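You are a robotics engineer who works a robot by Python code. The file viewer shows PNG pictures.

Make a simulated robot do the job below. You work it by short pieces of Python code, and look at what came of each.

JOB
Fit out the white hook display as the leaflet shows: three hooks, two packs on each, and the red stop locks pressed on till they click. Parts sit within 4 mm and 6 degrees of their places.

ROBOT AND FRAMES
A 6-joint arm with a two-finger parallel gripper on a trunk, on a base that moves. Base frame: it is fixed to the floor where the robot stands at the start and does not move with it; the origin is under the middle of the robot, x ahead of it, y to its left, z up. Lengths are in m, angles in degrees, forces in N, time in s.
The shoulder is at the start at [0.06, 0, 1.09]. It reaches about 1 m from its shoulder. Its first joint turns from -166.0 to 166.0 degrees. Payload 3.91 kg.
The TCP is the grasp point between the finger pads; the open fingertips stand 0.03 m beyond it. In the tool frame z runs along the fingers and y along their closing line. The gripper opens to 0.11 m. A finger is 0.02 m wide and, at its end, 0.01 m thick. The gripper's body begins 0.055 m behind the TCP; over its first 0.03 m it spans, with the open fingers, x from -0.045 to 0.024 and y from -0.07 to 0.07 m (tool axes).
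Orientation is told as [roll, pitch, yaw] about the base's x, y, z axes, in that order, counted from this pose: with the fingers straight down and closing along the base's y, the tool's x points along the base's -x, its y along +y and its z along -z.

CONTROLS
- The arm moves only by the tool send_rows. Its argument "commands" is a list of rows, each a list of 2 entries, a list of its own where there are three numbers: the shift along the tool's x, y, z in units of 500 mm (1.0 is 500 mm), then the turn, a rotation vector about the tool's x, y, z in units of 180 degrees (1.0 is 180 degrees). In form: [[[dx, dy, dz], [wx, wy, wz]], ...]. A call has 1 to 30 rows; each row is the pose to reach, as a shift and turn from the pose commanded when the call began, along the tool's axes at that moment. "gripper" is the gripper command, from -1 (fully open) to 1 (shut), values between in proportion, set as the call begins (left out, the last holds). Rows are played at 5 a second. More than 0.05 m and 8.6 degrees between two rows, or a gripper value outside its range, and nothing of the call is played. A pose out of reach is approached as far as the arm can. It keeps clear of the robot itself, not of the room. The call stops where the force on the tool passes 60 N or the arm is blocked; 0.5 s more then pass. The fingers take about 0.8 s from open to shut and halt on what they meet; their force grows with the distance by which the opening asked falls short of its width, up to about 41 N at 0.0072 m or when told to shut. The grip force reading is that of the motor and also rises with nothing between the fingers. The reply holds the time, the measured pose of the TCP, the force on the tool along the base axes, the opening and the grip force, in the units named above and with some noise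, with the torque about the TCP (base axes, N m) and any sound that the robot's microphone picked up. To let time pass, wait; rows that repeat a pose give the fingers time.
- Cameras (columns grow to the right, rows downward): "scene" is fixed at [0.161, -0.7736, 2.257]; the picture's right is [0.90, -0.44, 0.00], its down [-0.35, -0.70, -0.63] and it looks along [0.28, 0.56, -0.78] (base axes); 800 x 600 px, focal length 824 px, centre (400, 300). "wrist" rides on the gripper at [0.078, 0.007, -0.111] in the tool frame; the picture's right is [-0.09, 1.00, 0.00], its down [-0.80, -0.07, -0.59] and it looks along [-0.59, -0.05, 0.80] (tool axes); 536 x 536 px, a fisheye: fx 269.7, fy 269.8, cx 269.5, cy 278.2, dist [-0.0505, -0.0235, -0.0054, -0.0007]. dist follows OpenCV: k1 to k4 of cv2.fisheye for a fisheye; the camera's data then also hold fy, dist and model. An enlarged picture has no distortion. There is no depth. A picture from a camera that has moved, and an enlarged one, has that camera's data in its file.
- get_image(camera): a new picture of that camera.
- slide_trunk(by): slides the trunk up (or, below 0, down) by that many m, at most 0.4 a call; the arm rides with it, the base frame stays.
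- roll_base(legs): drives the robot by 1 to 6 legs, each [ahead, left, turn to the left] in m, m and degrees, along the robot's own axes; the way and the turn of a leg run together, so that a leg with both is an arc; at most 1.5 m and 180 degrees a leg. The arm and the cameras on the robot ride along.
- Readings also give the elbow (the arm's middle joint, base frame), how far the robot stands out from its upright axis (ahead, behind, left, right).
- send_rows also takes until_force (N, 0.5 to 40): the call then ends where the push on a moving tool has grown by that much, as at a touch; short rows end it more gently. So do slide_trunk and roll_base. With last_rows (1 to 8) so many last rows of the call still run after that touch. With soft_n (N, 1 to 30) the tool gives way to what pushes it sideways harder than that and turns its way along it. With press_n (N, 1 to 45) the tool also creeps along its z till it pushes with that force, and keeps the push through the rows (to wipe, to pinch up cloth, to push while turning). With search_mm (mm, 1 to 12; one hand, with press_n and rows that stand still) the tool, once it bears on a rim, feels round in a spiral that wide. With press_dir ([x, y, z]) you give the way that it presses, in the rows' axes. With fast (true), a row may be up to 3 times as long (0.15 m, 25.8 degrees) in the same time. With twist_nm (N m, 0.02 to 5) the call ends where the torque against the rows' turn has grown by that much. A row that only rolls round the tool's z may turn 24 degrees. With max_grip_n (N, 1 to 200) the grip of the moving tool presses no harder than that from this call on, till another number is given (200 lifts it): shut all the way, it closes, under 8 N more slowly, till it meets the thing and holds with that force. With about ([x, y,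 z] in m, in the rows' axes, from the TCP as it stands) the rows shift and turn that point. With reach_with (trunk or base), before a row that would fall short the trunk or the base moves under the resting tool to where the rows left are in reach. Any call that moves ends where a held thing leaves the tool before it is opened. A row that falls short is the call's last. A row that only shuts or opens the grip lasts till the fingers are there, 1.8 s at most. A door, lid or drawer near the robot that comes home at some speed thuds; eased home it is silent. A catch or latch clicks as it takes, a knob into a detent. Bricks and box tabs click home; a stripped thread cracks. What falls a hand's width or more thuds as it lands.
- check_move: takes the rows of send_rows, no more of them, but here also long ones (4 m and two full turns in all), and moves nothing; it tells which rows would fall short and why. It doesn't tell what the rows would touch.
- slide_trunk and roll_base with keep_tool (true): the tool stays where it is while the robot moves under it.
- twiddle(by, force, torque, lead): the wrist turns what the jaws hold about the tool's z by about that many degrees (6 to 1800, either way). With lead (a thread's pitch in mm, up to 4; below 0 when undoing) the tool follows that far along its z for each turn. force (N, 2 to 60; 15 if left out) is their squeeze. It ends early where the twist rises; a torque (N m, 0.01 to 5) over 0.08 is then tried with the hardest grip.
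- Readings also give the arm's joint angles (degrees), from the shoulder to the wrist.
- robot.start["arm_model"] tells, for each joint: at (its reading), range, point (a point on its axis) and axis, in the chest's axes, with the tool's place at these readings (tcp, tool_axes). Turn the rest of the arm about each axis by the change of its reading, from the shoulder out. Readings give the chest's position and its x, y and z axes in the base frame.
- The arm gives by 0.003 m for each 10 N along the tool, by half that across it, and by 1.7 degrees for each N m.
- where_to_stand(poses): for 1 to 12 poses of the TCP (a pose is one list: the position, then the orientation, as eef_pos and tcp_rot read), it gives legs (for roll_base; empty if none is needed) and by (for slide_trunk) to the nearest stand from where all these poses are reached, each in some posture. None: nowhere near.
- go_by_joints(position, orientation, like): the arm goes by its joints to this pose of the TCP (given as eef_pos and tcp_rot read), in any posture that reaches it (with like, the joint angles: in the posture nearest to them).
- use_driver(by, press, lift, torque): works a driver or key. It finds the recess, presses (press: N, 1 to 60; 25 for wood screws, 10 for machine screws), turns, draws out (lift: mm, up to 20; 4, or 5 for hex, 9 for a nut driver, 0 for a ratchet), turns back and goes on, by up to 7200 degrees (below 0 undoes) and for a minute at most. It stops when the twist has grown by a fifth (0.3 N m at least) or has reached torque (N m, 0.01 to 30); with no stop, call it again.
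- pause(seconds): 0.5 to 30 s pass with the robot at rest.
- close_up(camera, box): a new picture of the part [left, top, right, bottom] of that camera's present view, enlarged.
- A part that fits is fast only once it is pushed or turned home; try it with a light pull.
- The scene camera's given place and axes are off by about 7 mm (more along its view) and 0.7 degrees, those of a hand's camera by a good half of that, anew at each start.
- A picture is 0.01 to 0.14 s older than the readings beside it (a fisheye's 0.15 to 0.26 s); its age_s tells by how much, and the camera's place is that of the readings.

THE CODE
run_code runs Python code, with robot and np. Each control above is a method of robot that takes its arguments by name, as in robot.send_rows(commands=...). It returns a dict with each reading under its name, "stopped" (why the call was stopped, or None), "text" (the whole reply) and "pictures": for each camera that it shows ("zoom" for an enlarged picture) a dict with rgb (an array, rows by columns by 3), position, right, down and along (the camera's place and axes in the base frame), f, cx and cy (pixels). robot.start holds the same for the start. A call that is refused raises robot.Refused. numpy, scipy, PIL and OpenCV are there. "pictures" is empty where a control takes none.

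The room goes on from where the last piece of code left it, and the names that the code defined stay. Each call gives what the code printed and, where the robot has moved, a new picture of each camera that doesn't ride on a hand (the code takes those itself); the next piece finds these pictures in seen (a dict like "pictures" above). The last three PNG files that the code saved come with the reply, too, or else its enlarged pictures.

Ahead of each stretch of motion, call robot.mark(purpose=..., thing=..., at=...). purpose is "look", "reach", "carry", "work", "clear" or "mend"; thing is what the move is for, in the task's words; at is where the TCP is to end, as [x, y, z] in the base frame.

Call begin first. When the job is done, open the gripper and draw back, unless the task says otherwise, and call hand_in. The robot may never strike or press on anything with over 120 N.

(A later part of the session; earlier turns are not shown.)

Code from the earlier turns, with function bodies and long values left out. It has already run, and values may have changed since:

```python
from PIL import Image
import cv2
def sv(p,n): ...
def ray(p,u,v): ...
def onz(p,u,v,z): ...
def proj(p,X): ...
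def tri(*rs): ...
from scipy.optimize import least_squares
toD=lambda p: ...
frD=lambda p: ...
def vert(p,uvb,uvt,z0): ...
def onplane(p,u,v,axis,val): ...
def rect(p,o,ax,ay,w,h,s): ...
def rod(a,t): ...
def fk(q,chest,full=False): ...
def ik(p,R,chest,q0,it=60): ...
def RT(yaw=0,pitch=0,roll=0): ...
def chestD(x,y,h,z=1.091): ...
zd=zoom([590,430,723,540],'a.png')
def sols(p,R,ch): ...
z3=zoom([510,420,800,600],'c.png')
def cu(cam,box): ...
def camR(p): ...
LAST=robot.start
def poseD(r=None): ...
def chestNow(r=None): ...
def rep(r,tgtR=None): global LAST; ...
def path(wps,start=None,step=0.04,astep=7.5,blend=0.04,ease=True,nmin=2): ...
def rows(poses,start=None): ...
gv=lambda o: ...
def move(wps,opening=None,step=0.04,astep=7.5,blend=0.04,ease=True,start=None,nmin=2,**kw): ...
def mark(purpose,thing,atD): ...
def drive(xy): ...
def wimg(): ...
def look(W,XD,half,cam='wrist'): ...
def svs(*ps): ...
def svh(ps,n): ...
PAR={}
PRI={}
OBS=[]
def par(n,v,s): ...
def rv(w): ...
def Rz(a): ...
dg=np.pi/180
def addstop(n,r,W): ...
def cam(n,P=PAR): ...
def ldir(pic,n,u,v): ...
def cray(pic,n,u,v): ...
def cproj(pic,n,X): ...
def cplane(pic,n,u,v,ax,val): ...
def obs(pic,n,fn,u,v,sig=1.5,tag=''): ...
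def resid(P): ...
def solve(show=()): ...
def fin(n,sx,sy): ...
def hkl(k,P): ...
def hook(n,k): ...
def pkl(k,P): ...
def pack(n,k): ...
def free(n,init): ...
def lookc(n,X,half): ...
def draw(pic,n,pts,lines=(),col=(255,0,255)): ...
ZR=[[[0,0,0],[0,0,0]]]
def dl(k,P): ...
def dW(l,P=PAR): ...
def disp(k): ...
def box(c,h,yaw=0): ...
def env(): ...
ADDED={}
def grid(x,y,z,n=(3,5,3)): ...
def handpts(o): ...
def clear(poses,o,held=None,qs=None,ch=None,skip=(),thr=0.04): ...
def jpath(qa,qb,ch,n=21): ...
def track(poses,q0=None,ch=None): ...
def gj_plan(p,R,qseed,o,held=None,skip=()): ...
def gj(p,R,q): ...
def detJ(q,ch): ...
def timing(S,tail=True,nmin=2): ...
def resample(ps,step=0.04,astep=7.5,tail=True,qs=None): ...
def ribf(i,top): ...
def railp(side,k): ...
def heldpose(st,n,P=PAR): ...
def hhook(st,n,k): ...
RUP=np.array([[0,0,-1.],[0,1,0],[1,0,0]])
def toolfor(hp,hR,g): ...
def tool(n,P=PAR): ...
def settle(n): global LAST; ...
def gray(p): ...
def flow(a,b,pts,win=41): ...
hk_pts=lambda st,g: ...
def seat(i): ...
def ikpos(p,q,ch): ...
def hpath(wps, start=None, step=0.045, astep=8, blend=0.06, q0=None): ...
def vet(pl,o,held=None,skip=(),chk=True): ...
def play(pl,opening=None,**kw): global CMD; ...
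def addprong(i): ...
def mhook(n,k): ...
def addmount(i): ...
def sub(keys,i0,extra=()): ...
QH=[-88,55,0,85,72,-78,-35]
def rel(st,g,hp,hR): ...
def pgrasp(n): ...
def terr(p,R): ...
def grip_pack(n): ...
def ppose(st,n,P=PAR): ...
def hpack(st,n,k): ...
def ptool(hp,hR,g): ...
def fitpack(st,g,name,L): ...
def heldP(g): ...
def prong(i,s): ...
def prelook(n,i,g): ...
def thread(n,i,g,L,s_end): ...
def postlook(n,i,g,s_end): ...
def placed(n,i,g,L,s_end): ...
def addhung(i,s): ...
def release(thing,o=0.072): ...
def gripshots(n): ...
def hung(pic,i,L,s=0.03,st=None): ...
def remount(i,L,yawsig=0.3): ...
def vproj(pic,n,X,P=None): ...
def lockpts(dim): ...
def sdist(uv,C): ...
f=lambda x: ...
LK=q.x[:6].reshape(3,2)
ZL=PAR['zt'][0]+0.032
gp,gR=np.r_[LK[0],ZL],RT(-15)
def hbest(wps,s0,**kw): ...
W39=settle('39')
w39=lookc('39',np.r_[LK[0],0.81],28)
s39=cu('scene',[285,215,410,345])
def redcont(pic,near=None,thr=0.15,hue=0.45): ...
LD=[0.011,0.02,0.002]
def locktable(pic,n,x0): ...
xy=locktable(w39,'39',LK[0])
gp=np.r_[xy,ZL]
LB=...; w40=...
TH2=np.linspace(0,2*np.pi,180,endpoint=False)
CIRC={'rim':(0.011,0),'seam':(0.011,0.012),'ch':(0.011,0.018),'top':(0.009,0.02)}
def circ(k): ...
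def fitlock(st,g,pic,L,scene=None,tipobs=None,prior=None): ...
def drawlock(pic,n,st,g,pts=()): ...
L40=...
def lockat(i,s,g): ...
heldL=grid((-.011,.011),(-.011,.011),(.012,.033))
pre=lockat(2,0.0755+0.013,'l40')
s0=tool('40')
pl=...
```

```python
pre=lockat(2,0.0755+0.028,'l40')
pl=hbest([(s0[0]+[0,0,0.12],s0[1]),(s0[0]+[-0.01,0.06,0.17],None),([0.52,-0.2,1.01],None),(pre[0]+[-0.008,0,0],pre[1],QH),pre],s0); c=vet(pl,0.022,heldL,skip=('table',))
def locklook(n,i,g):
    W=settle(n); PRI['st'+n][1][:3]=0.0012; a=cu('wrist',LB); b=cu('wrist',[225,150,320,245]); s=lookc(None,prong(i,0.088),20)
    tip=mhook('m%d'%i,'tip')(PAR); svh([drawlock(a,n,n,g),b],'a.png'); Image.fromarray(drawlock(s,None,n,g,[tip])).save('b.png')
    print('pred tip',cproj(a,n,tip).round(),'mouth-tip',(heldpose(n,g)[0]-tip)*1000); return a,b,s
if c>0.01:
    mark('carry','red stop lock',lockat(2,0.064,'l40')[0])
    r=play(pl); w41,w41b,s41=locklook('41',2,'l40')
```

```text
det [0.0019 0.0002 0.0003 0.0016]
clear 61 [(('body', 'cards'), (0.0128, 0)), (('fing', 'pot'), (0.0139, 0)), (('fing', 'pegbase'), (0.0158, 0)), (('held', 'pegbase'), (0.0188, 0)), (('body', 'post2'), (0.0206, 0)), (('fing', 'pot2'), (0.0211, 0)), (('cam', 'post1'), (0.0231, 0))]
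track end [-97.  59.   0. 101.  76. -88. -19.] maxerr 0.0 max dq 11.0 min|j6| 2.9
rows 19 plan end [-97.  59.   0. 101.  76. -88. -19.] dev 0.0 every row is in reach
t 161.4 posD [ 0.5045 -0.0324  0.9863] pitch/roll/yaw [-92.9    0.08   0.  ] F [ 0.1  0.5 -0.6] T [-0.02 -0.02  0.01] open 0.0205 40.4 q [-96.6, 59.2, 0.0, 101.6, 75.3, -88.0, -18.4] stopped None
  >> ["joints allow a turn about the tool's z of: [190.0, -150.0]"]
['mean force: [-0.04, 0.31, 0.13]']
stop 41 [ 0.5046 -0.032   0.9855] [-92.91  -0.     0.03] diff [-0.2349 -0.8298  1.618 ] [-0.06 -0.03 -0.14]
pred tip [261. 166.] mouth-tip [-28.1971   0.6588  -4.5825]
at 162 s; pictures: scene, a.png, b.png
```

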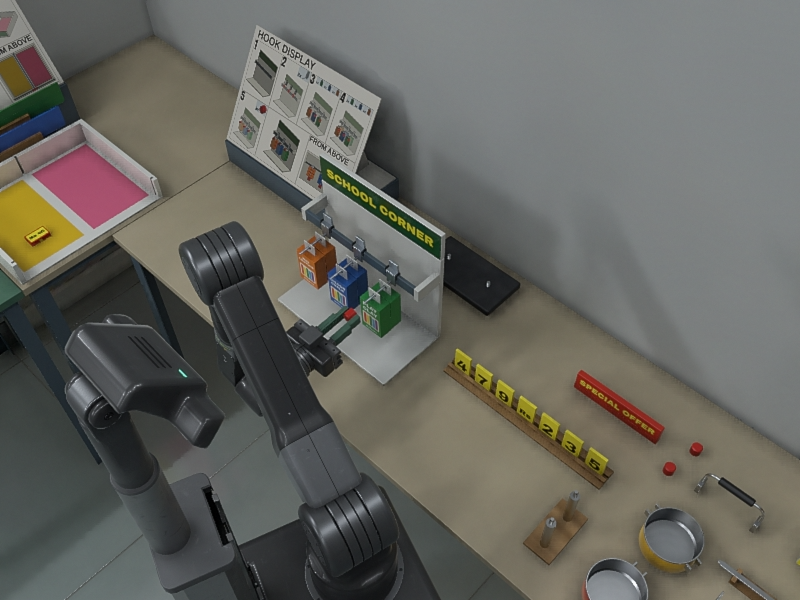

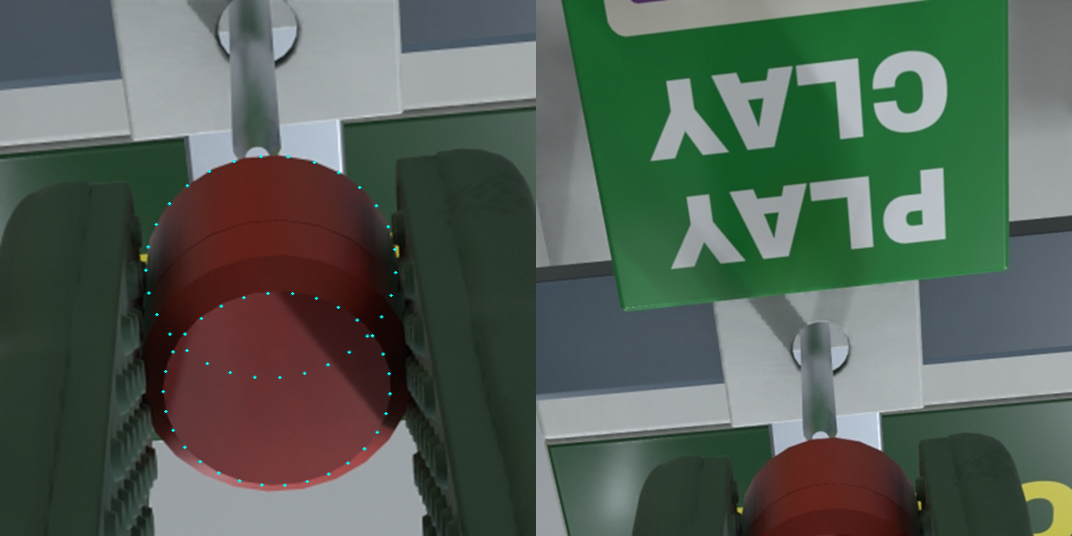

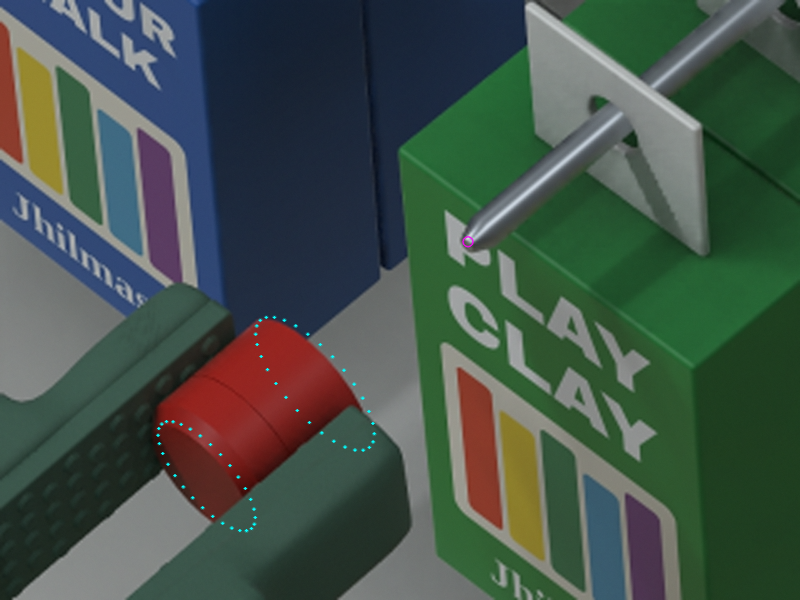

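```python
def lockrel(n,i,g):
    p,R=heldpose(n,g); b=prong(i,0); ax=prong(i,1)-b; s=(p-b)@ax; print('mouth s mm',round(s*1000,1),'off',(p-b-s*ax)*1000,'axis deg',np.cross(ax,R[:,2])/dg); return s
fitlock('41','l41',w41,L40,(s41,{'rim':[(272,319),(348,387)],'seam':[(203,376),(250,403),(284,450)],'top':[(170,425),(238,485),(162,450),(195,505)]}),[(w41,mhook('m2','tip'),257,158)],prior=PAR['l40'])
lockrel('41',2,'l41')
pl=hpath([lockat(2,0.084,'l41'),lockat(2,0.064,'l41')],tool('41'),step=0.005,blend=0.003)
r=play(pl,until_force=3)
def seatlook(n,i,g):
    W=wimg(); addstop(n,LAST,W); a=cu('wrist',LB); s=lookc(None,prong(i,0.06),20); sv(a,'a.png')
    im=draw(s,None,[prong(i,0)]); R=rv(PAR['m%d'%i][3:])@RUP
    for k in ('rim','top'):
        for u in vproj(s,None,prong(i,0.0635)+circ(k)[::6]@R.T): cv2.circle(im,(int((u[0]-.5)*16),int((u[1]-.5)*16)),16,(0,255,255),-1,cv2.LINE_AA,4)
    Image.fromarray(im).save('b.png'); lockrel(n,i,g); return a,s
w42,s42=seatlook('42',2,'l41')
```

```text
l41 [-1.3053 -0.1175 31.8861] [0.3756 0.1413 0.    ] st [-0.653   0.1555  0.4731] res [ 0.9 -0.2  0.1 -0.   0.1 -0.2  0.  -0.6 -0.4 -0.6  0.2 -0.5 -0.9 -0.1 -1.9 -0.5  0.7 -3.1 -0.8  0.8  0.4]
mouth s mm 104.5 off [ 0.1177  0.6831 -3.0603] axis deg [ 0.0068 -0.6185 -0.2133]
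t 164.7 posD [ 0.5456 -0.0335  0.9921] pitch/roll/yaw [-91.67   0.33   0.  ] F [ 1.5 -0.6 -2.2] T [-0.03  0.11  0.03] open 0.0205 40.9 q [-91.3, 57.7, 0.0, 100.5, 70.8, -84.3, -20.1] stopped stopped in row 10: the force on the tool changed by as much as was asked; the commanded pose now lies on the row's line, as far along as the tool got
  >> ["joints allow a turn about the tool's z of: [190.0, -150.0]", 'heard: snap', "stopped in row 10: the force on the tool changed by as much as was asked; the commanded pose now lies on the row's line, as far along as the tool got"]
stop 42 [ 0.5455 -0.0332  0.991 ] [-91.67   0.3    0.08] diff [ 0.3819 -0.6015  2.1355] [-0.16  0.   -0.05]
mouth s mm 62.8 off [ 0.0096 -0.5111 -0.2803] axis deg [ 0.0083  0.6517 -0.182 ]
at 165 s; pictures: scene, a.png, b.png
```

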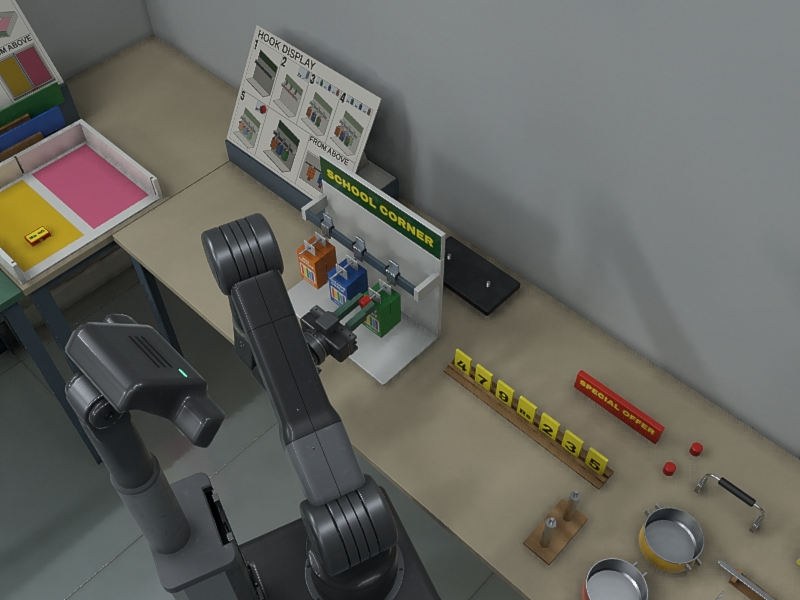

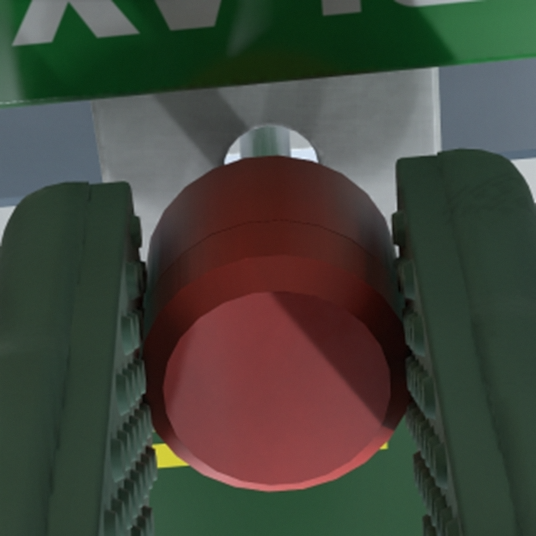

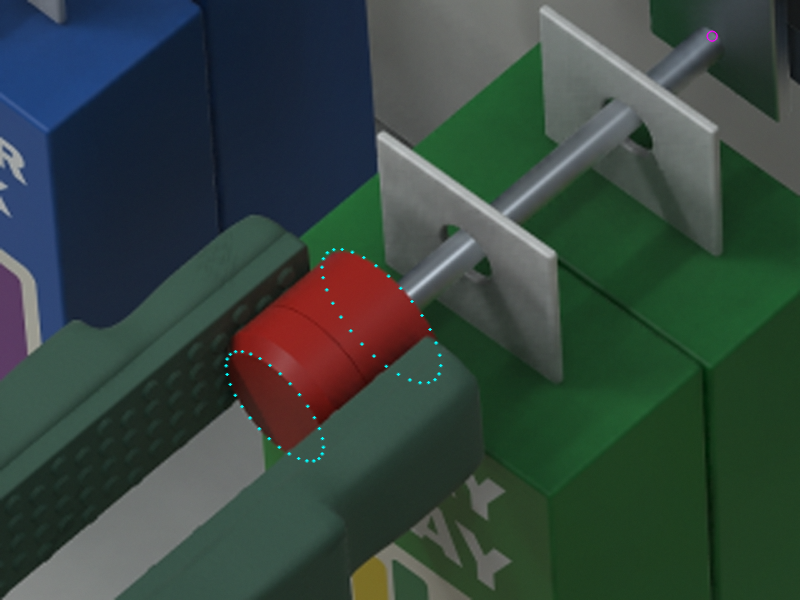

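```python
def pull():
    p,R=poseD(); mark('work','red stop lock',p-R[:,2]*0.002)
    return rep(robot.send_rows(commands=[[[0,0,-d/0.5],[0,0,0]] for d in (0.0008,0.0016)],until_force=4))
r=pull(); w43,s43=seatlook('43',2,'l41')
```

```text
t 166.0 posD [ 0.5456 -0.0335  0.9924] pitch/roll/yaw [-91.66   0.35  -0.19] F [ 0.3  0.2 -1.7] T [-0.02  0.16 -0.02] open 0.0205 40.7 q [-91.3, 57.7, 0.0, 100.4, 70.9, -84.3, -20.2] stopped stopped in row 2: the force on the tool changed by as much as was asked; the commanded pose now lies on the row's line, as far along as the tool got
  >> ["joints allow a turn about the tool's z of: [190.0, -150.0]", "stopped in row 2: the force on the tool changed by as much as was asked; the commanded pose now lies on the row's line, as far along as the tool got"]
stop 43 [ 0.5455 -0.0332  0.9913] [-91.67   0.32  -0.04] diff [ 0.3605 -0.5682  2.1268] [-0.3  -0.01 -0.05]
mouth s mm 62.7 off [-0.0022 -0.5989  0.024 ] axis deg [ 0.0131  0.6504 -0.3093]
at 166 s; pictures: scene, a.png, b.png
```

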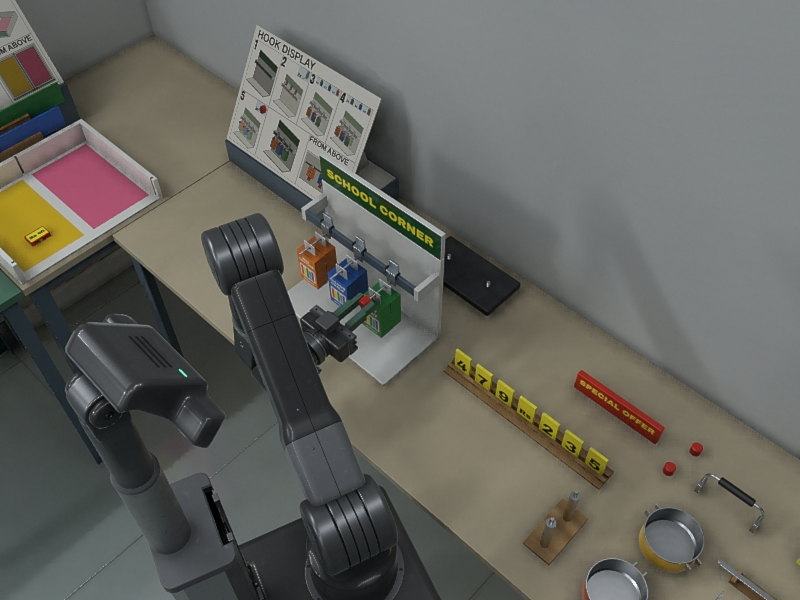

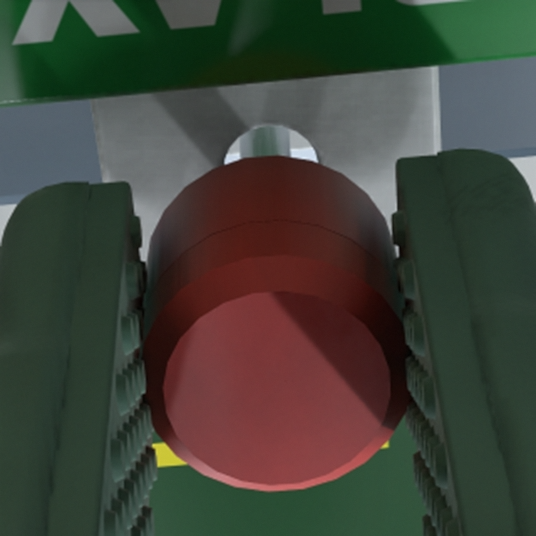

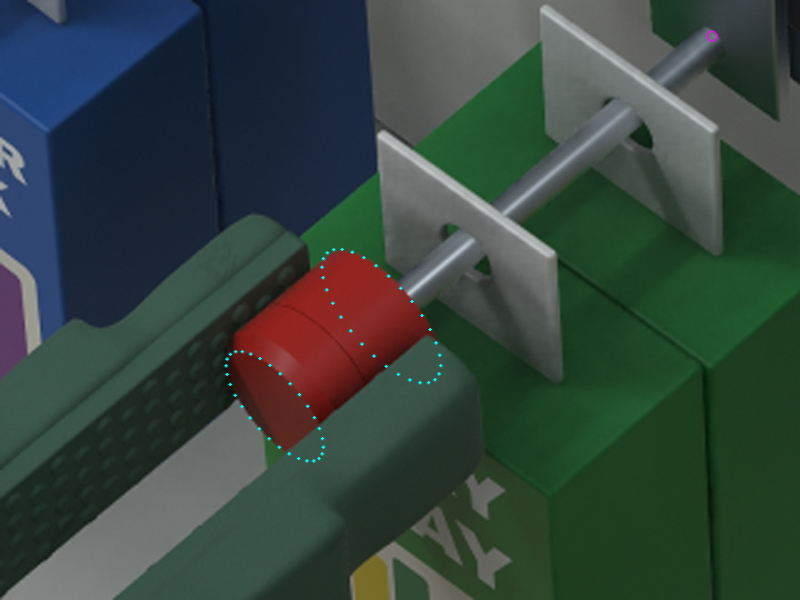

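```python
def addlock(i): ADDED['lock%d'%i]=box(prong(i,0.074),[0.01,0.011,0.011])
def letgo_lock(n):
    mark('clear','red stop lock',poseD()[0]+[-0.05,0,0]); r=rep(robot.send_rows(commands=ZR,gripper=gv(0.038))); addstop(n,r,wimg()); return tool(n)
def fetch_lock(j,s0,n):
    gp,gR=np.r_[LK[j],ZL],RT(-15)
    pl=hbest([(s0[0]+[-0.055,0,0.005],s0[1]),([0.50,min(s0[0][1]-0.1,-0.1),1.01],None),([0.56,-0.26,1.02],None),(gp+[-0.025,0.04,0.13],gR,[0,65,0,55,0,60,-10]),(gp+[0,0,0.07],gR),(gp+[0,0,0.025],gR)],s0)
    c=vet(pl,0.038); clear([(gp,gR)],0.038); return pl,gp,gR,c
addlock(2); s0=letgo_lock('44'); pl,gp,gR,c=fetch_lock(1,s0,'45')
```

```text
t 166.7 posD [ 0.5437 -0.0328  0.993 ] pitch/roll/yaw [-92.19   0.21  -0.2 ] F [ 0.7 -0.2  0.9] T [-0.01  0.03 -0.01] open 0.0375 0.0 q [-91.4, 57.9, 0.0, 100.3, 70.8, -84.9, -20.2] stopped None
  >> ['mean force: [0.4, 0.12, -0.8]', "joints allow a turn about the tool's z of: [190.0, -150.0]"]
stop 44 [ 0.5436 -0.0326  0.9917] [-92.22   0.19  -0.08] diff [ 0.2412 -0.552   2.6202] [-0.23 -0.06 -0.03]
det [0.0019 0.0015 0.0002 0.0013]
clear 61 [(('fing', 'pk2_47'), (0.0063, 0)), (('fing', 'lock2'), (0.0078, 1)), (('fing', 'handle'), (0.0145, 60)), (('fing', 'prong2'), (0.0167, 0)), (('fing', 'tb2_47'), (0.0179, 0)), (('fing', 'red'), (0.0198, 60)), (('fing', 'table'), (0.027, 60))]
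track end [-2. 66.  0. 59.  0. 55. -5.] maxerr 0.0 max dq 10.8 min|j6| 4.7
rows 20 plan end [-2. 66.  0. 59.  0. 55. -5.] dev 0.0 every row is in reach
clear 1 [(('fing', 'table'), (0.002, 0)), (('fing', 'handle'), (0.0145, 0)), (('fing', 'red'), (0.0197, 0)), (('body', 'handle'), (0.0271, 0)), (('body', 'red'), (0.037, 0))]
at 167 s; pictures: scene
```

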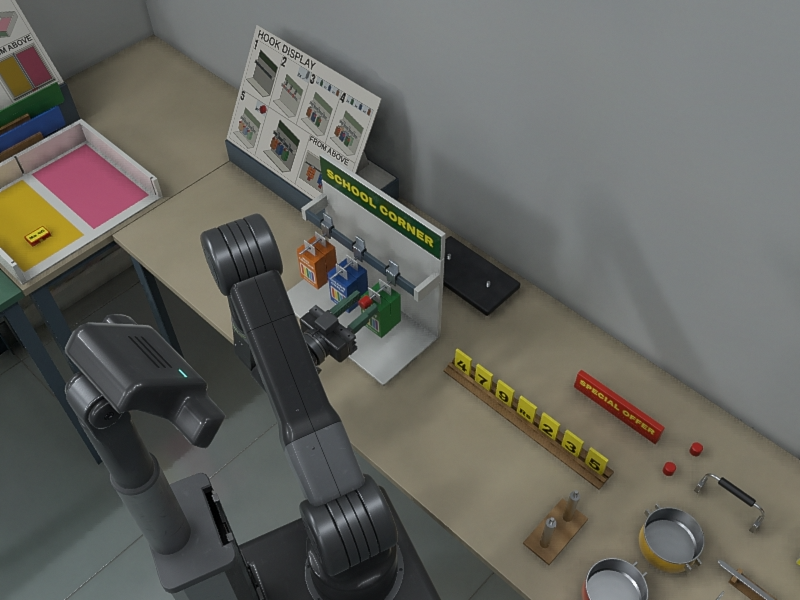

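```python
print('handle',cplane(zd,None,626,346,2,0.8),cplane(zd,None,660,303,2,0.8),cplane(zd,None,690,243,0,0.785),cplane(zd,None,770,268,0,0.785))
def take_lock(j,pl,gp,gR,n,n2):
    mark('reach','red stop lock',gp); r=play(pl); settle(n); w=lookc(n,np.r_[LK[j],0.81],32); xy=locktable(w,n,LK[j]); s=cu('scene',[285,215,410,345]); sv(s,'b.png')
    assert np.linalg.norm(xy-LK[j])<0.004 and not r['stopped']
    gp=np.r_[xy,ZL]; r=play(hpath([(gp+[0,0,0.012],gR),(gp,gR)],tool(n),step=0.012,blend=0.006)); terr(gp,gR); assert not r['stopped']
    r=rep(robot.send_rows(commands=ZR,gripper=1.0)); addstop(n2,r,wimg()); w2=cu('wrist',LB); svh([w,w2],'a.png'); return w2,s
w46,s45=take_lock(1,pl,gp,gR,'45','46')
```

```text
handle [ 0.7711 -0.7152  0.8   ] [ 0.7938 -0.7154  0.8   ] [ 0.785  -0.7143  0.8569] [ 0.785  -0.7396  0.8725]
t 171.8 posD [ 0.7751 -0.6465  0.8529] pitch/roll/yaw [  0.3   0.1 -14.9] F [-0.2 -0.5 -0.2] T [-0.01  0.01 -0.04] open 0.0375 0.1 q [-1.7, 66.2, 0.0, 59.0, 0.2, 55.0, -4.8] stopped None
  >> ["joints allow a turn about the tool's z of: [170.0, -160.0]"]
['mean force: [-0.03, 0.2, 0.13]']
stop 45 [ 0.7751 -0.6469  0.8531] [  0.37   0.2  -14.88] diff [ 0.302   0.3878 -0.6729] [-0.2   0.14 -0.05]
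free [ 0.7724 -0.6477  0.0108  0.023   0.0045] 0.7909785708451722
fixed [ 0.7725 -0.6477] 1.6263321533497541 was [ 0.7727 -0.6486]
t 173.4 posD [ 0.7728 -0.6484  0.8336] pitch/roll/yaw [  0.    0.  -14.9] F [0.3 0.5 0.5] T [-0.02  0.03  0.01] open 0.0375 0.0 q [-1.6, 68.0, 0.0, 59.4, 0.0, 52.5, -4.7] stopped None
  >> ["joints allow a turn about the tool's z of: [170.0, -160.0]"]
tool err mm [-0.4351 -0.5789 -1.4733]
t 174.2 posD [ 0.7729 -0.648   0.834 ] pitch/roll/yaw [  0.1   0.  -14.9] F [-0.2  0.1  0. ] T [ 0.01 -0.01 -0.01] open 0.0199 41.5 q [-1.6, 68.0, 0.0, 59.3, 0.0, 52.6, -4.7] stopped None
  >> ['mean force: [0.43, -0.38, -0.07]', "joints allow a turn about the tool's z of: [170.0, -160.0]"]
stop 46 [ 0.7722 -0.6481  0.8334] [  0.08   0.11 -14.89] diff [1.4271 0.0827 1.1159] [-0.22 -0.03 -0.02]
at 174 s; pictures: scene, b.png, a.png
```

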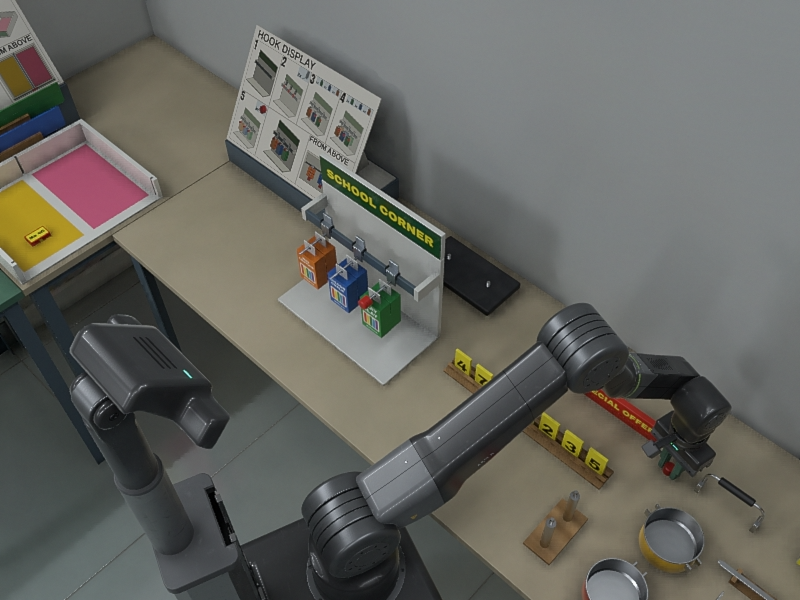

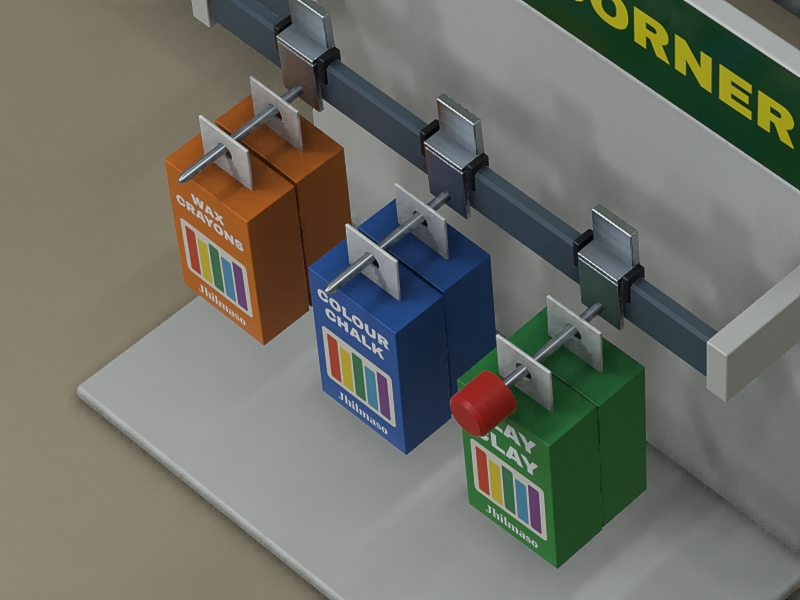

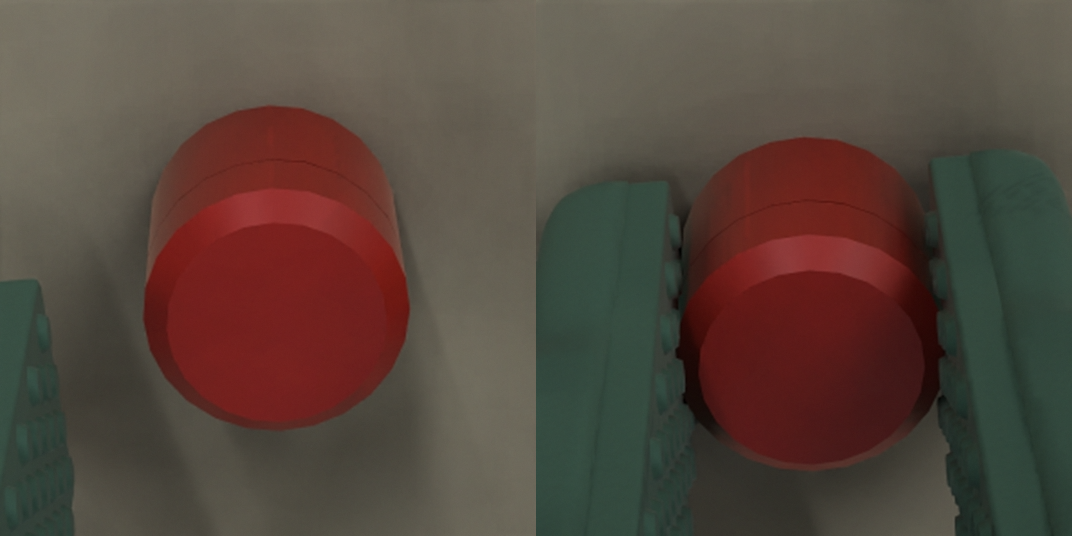

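```python
L46={'rim':[(270,137),(200,160),(342,157)],'ch':[(274,234),(277,471)],'top':[(275,270),(277,464),(163,368),(388,364)],'seam':[(272,200)]}
fitlock('46','l46',w46,L46)
pre=lockat(1,0.0755+0.028,'l46'); s0=tool('46')
pl=hbest([(s0[0]+[0,0,0.07],s0[1]),(s0[0]+[-0.025,0.04,0.13],s0[1]),([0.55,-0.25,1.02],None),([0.495,-0.06,1.0],None),(pre[0]+[-0.008,0,0],pre[1],QH),pre],s0); c=vet(pl,0.022,heldL,skip=('table',))
if c>0.012:
    mark('carry','red stop lock',lockat(1,0.064,'l46')[0])
    r=play(pl); w47,w47b,s47=locklook('47',1,'l46')
```

```text
l46 [-0.4227  0.0913 33.5751] [-0.1599 -0.3352 -0.    ] st [-0. -0.  0.] res [ 0.5 -0.7 -0.2  0.1 -0.  -0.3 -0.3 -0.3 -0.5 -0. ]
det [0.0003 0.0019 0.001  0.0016]
clear 61 [(('held', 'lock2'), (0.0182, 51)), (('fing', 'lock2'), (0.0204, 52)), (('fing', 'handle'), (0.0227, 2)), (('fing', 'red'), (0.0271, 1)), (('held', 'prong2'), (0.0279, 52)), (('held', 'prong1'), (0.028, 60)), (('body', 'handle'), (0.0282, 0))]
track end [-100.   60.    0.   86.   80.  -86.  -33.] maxerr 0.0 max dq 9.5 min|j6| 2.4
rows 23 plan end [-100.   60.    0.   86.   80.  -86.  -33.] dev 0.0 every row is in reach
t 180.0 posD [0.5037 0.065  0.9862] pitch/roll/yaw [-91.99  -0.19  -0.5 ] F [0.1 0.4 0. ] T [-0.02  0.02  0.01] open 0.0199 41.3 q [-99.3, 60.6, 0.0, 86.8, 79.3, -85.5, -32.1] stopped None
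  >> ["joints allow a turn about the tool's z of: [200.0, -140.0]"]
['mean force: [-0.02, -0.13, -0.25]']
stop 47 [0.504  0.0646 0.9856] [-92.01  -0.2   -0.39] diff [-0.3028  0.7661  1.2005] [-0.23 -0.04  0.01]
pred tip [253. 170.] mouth-tip [-27.798    1.8766  -5.9156]
at 180 s; pictures: scene, a.png, b.png
```

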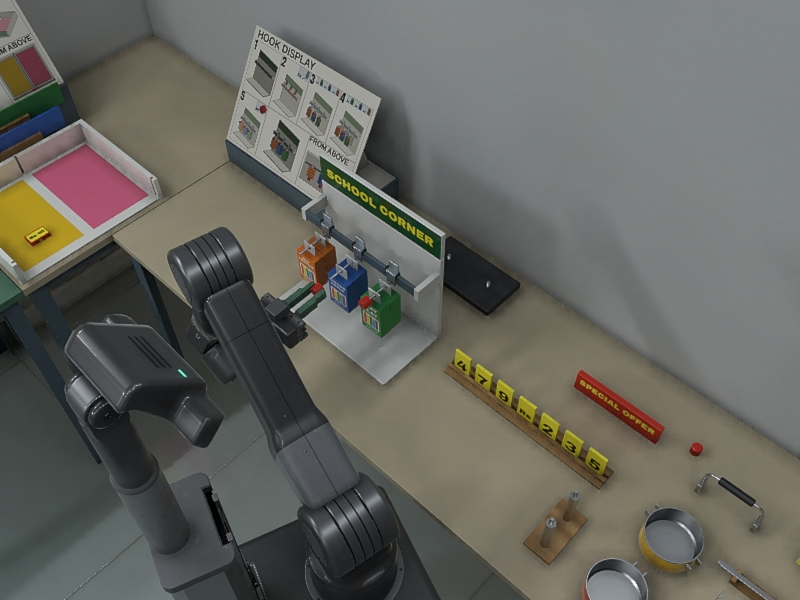

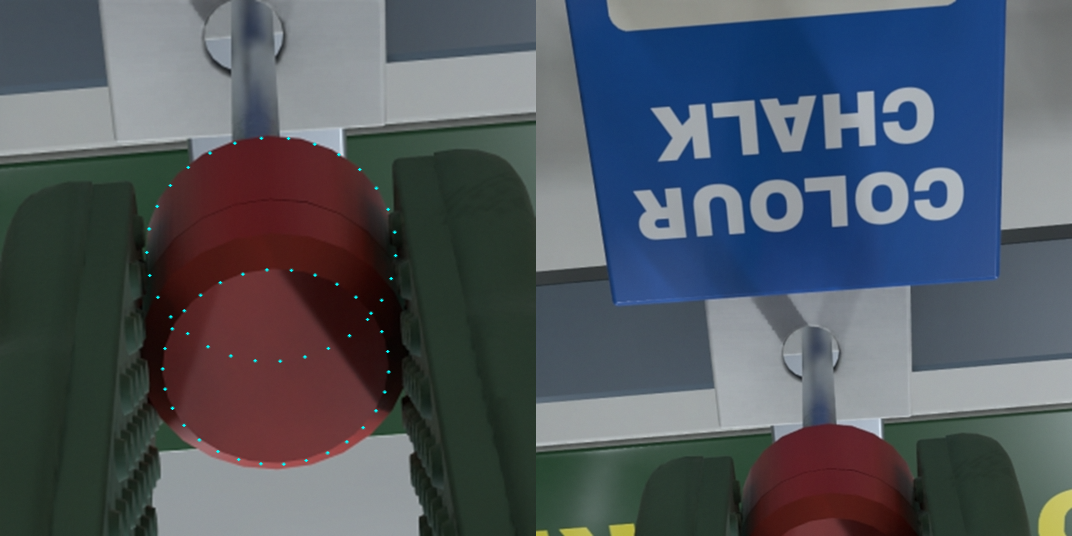

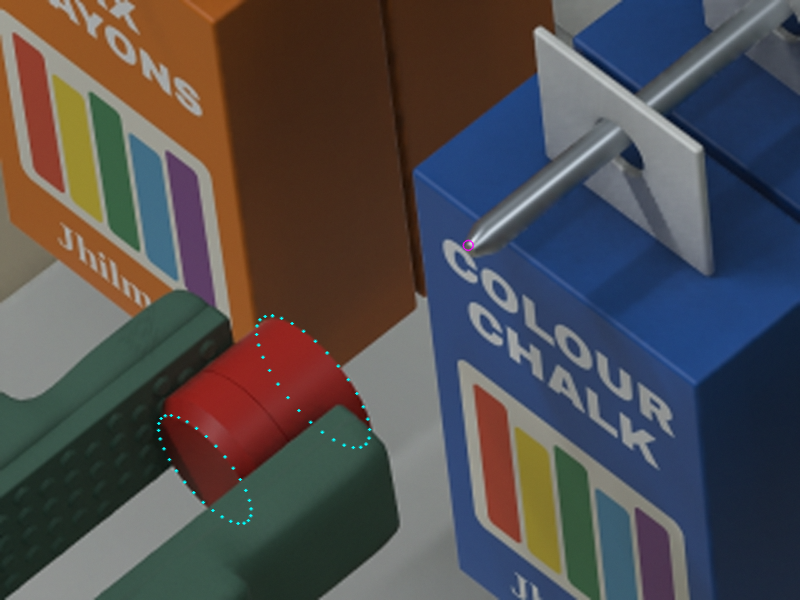

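```python
par('m1',PAR['m1'],[.0003,.0002,.0002,.2*dg,.5*dg,.3*dg]); i0=len(OBS); obs(s47,None,mhook('m1','tip'),470,248,1); sub(['m1'],i0)
fitlock('47','l47',w47,{k:[(u,v-1) for u,v in c] for k,c in L46.items()},(s47,{'rim':[(278,318),(350,381),(369,420)],'seam':[(208,370),(255,397),(288,440)],'top':[(174,416),(238,477),(166,442),(198,497)]}),[(w47,mhook('m1','tip'),256.5,164)],prior=PAR['l46'])
lockrel('47',1,'l47')
mark('work','red stop lock',lockat(1,0.064,'l47')[0])
pl=hpath([lockat(1,0.086,'l47'),lockat(1,0.0635,'l47')],tool('47'),step=0.005,blend=0.003)
r=play(pl,until_force=3); w48,s48=seatlook('48',1,'l47')
```

```text
sub cost 0.1 []
  m1 [ 0.6406  0.0619  0.9958  0.0002 -0.0376 -0.0065] +- [0.0002 0.0002 0.0002 0.0035 0.0065 0.0043]
l47 [-0.4363  0.0423 33.786 ] [-0.0096 -0.2943 -0.    ] st [-0.3579 -0.5607  0.2701] res [ 0.6 -0.7  0.   0.2  0.1 -0.3 -0.2 -0.1 -0.5  0.  -0.  -0.1 -0.3 -0.2  0.3 -0.5  0.4 -0.8 -1.5  0.1 -0.1  0.1]
mouth s mm 103.4 off [ 0.1735  1.2162 -4.4067] axis deg [-0.0007 -0.1528 -0.0078]
t 182.8 posD [0.5429 0.0629 0.9942] pitch/roll/yaw [-91.79  -0.19  -0.4 ] F [-2.5 -0.6 -1.4] T [-0.02 -0.    0.  ] open 0.0199 40.5 q [-94.9, 60.0, 0.0, 85.6, 75.7, -82.7, -33.3] stopped None
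  >> ["joints allow a turn about the tool's z of: [200.0, -130.0]"]
stop 48 [0.5428 0.0627 0.9925] [-91.84  -0.24  -0.35] diff [0.29   0.5097 3.3481] [-0.11 -0.1  -0.08]
mouth s mm 64.1 off [-0.0242  0.1564  0.671 ] axis deg [-0.0015  0.0176  0.043 ]
at 183 s; pictures: scene, a.png, b.png
```

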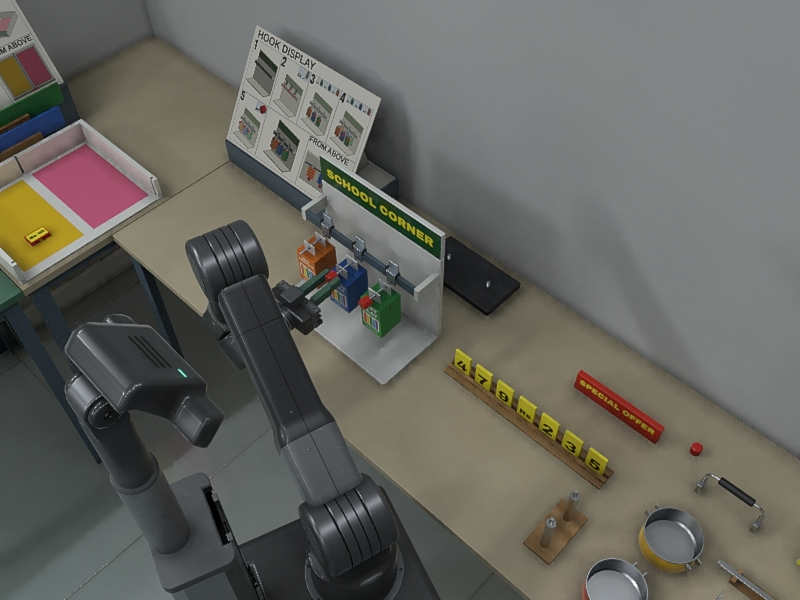

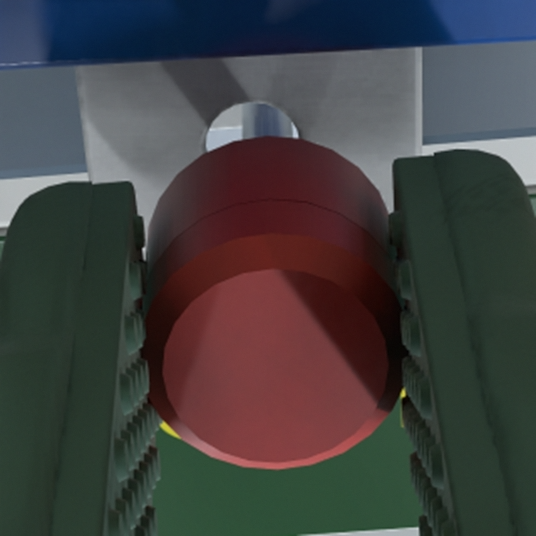

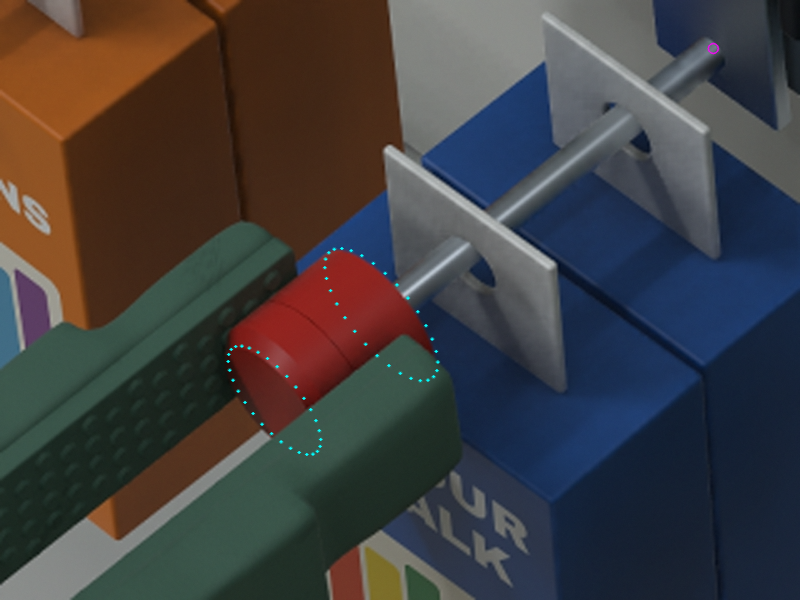

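```python
def press(ds=(0.001,0.002),f=7): return rep(robot.send_rows(commands=[[[0,0,d/0.5],[0,0,0]] for d in ds],until_force=f))
r=press(); w49,s49=seatlook('49',1,'l47')
```

```text
t 183.5 posD [0.5438 0.0616 0.992 ] pitch/roll/yaw [-91.79  -0.22  -0.5 ] F [-5.6 -0.4 -2.2] T [-0.01  0.1  -0.02] open 0.0199 41.3 q [-94.8, 60.1, 0.0, 85.6, 75.6, -82.5, -33.2] stopped None
  >> ["joints allow a turn about the tool's z of: [200.0, -130.0]", 'heard: snap']
stop 49 [0.5434 0.062  0.9913] [-91.87  -0.25  -0.34] diff [ 0.7293 -0.7193  1.3322] [-0.34 -0.17 -0.04]
mouth s mm 63.4 off [ 0.0164 -0.5236 -0.5276] axis deg [-0.0022 -0.0115  0.0555]
at 184 s; pictures: scene, a.png, b.png
```

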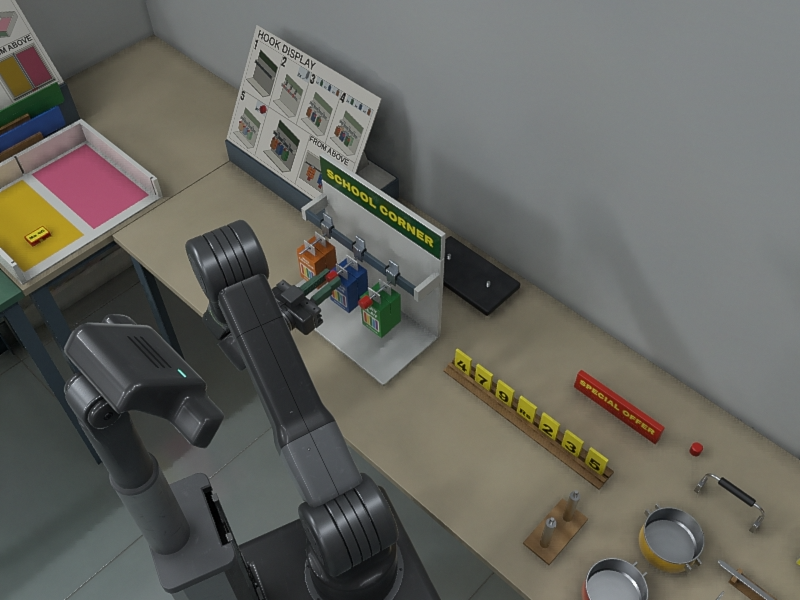

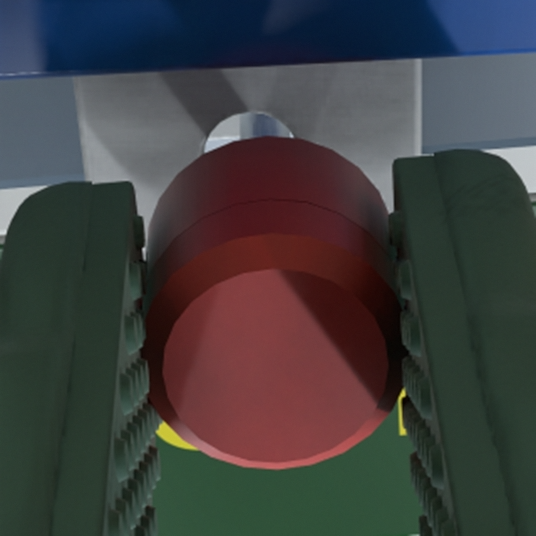

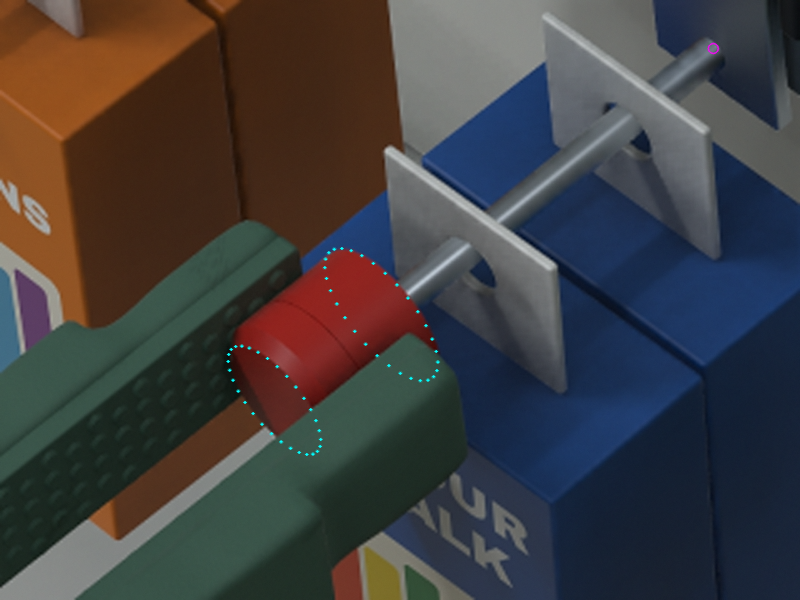

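```python
r=press((-0.0016,-0.003),10)
if toD(r['ft_force'])[0]>1.5:
    addlock(1); s0=letgo_lock('50'); pl,gp,gR,c=fetch_lock(2,s0,'51')
```

```text
t 184.3 posD [0.5435 0.0612 0.9921] pitch/roll/yaw [-91.88  -0.27  -0.3 ] F [ 1.7  1.  -1.1] T [-0.01  0.13  0.13] open 0.0199 40.6 q [-94.9, 60.0, 0.0, 85.8, 75.6, -82.5, -33.1] stopped None
  >> ["joints allow a turn about the tool's z of: [200.0, -130.0]"]
t 184.8 posD [0.5432 0.0625 0.9924] pitch/roll/yaw [-91.67  -0.3   -0.6 ] F [-0.5  0.7  0.3] T [-0.01  0.04 -0.02] open 0.0381 0.0 q [-94.9, 60.0, 0.0, 85.6, 76.0, -82.6, -33.5] stopped None
  >> ['mean force: [0.06, 0.85, -0.41]', "joints allow a turn about the tool's z of: [200.0, -130.0]"]
stop 50 [0.543  0.0616 0.9919] [-91.69  -0.29  -0.58] diff [0.346  1.7284 0.9985] [-0.06 -0.03  0.01]
det [0.0015 0.001  0.0003 0.0015]
clear 61 [(('fing', 'pk1_47'), (0.0068, 0)), (('fing', 'lock1'), (0.0069, 0)), (('fing', 'prong1'), (0.0157, 0)), (('fing', 'tb1_47'), (0.0188, 0)), (('fing', 'lock2'), (0.0232, 10)), (('fing', 'handle'), (0.0255, 60)), (('fing', 'table'), (0.027, 60))]
track end [-2. 75.  0. 39.  0. 66. -4.] maxerr 0.0 max dq 9.1 min|j6| 0.3
rows 26 plan end [-2. 75.  0. 39.  0. 66. -4.] dev 0.1 every row is in reach
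clear 1 [(('fing', 'table'), (0.002, 0)), (('fing', 'handle'), (0.0255, 0)), (('body', 'handle'), (0.0275, 0)), (('fing', 'red'), (0.0315, 0)), (('body', 'red'), (0.039, 0))]
at 185 s; pictures: scene
```

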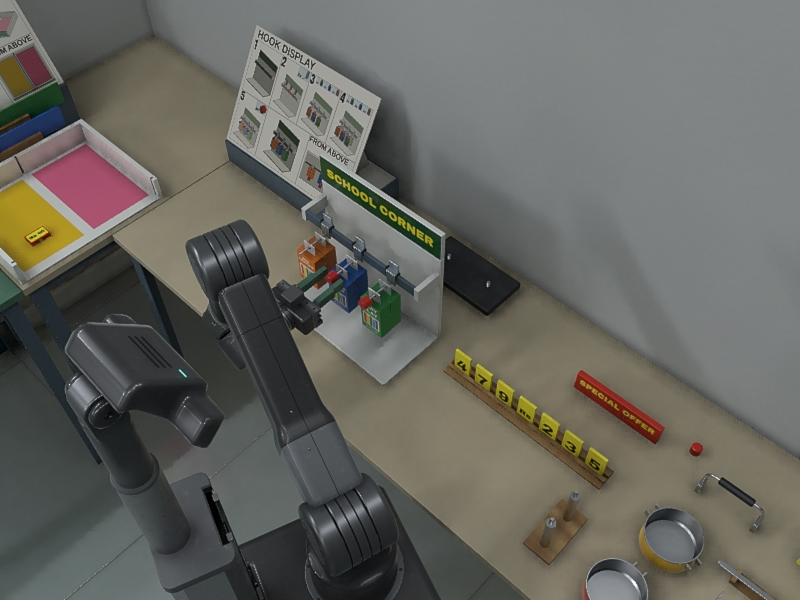

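```python
w52,s51=take_lock(2,pl,gp,gR,'51','52')
```

```text
t 191.2 posD [ 0.8438 -0.6635  0.8563] pitch/roll/yaw [  0.1   0.4 -15.1] F [ 0.8 -0.5 -0.2] T [-0.01 -0.02  0.02] open 0.0381 0.0 q [-2.3, 74.1, 0.0, 40.1, 0.5, 65.9, -4.1] stopped None
  >> ["joints allow a turn about the tool's z of: [170.0, -160.0]"]
['mean force: [0.37, -0.05, -0.22]']
stop 51 [ 0.8439 -0.6634  0.8559] [  0.1    0.54 -15.06] diff [1.2293 0.273  0.6038] [-0.27 -0.   -0.09]
free [ 0.8458 -0.6638  0.0109  0.0233  0.0048] 0.7231962720841429
fixed [ 0.846  -0.6639] 0.931539813071868 was [ 0.8457 -0.6647]
t 192.9 posD [ 0.8463 -0.6646  0.8318] pitch/roll/yaw [  0.1  -0.2 -15.1] F [-0.2 -0.   0.1] T [ 0.03 -0.01  0.04] open 0.0381 0.1 q [-2.5, 76.5, 0.0, 39.1, -0.3, 64.2, -3.6] stopped None
  >> ["joints allow a turn about the tool's z of: [170.0, -160.0]"]
tool err mm [-0.5481 -0.627   0.3267]
t 193.6 posD [ 0.8459 -0.6649  0.8318] pitch/roll/yaw [  0.2  -0.2 -15.1] F [ 0.5  0.1 -0.4] T [-0.03  0.    0.01] open 0.0206 40.9 q [-2.5, 76.5, 0.0, 39.2, -0.3, 64.2, -3.6] stopped None
  >> ['mean force: [0.1, -0.18, 0.27]', "joints allow a turn about the tool's z of: [170.0, -160.0]"]
stop 52 [ 0.8462 -0.6644  0.8316] [  0.06  -0.13 -15.06] diff [-0.6538 -1.0579  0.4923] [-0.15 -0.28 -0.08]
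at 194 s; pictures: scene, b.png, a.png
```

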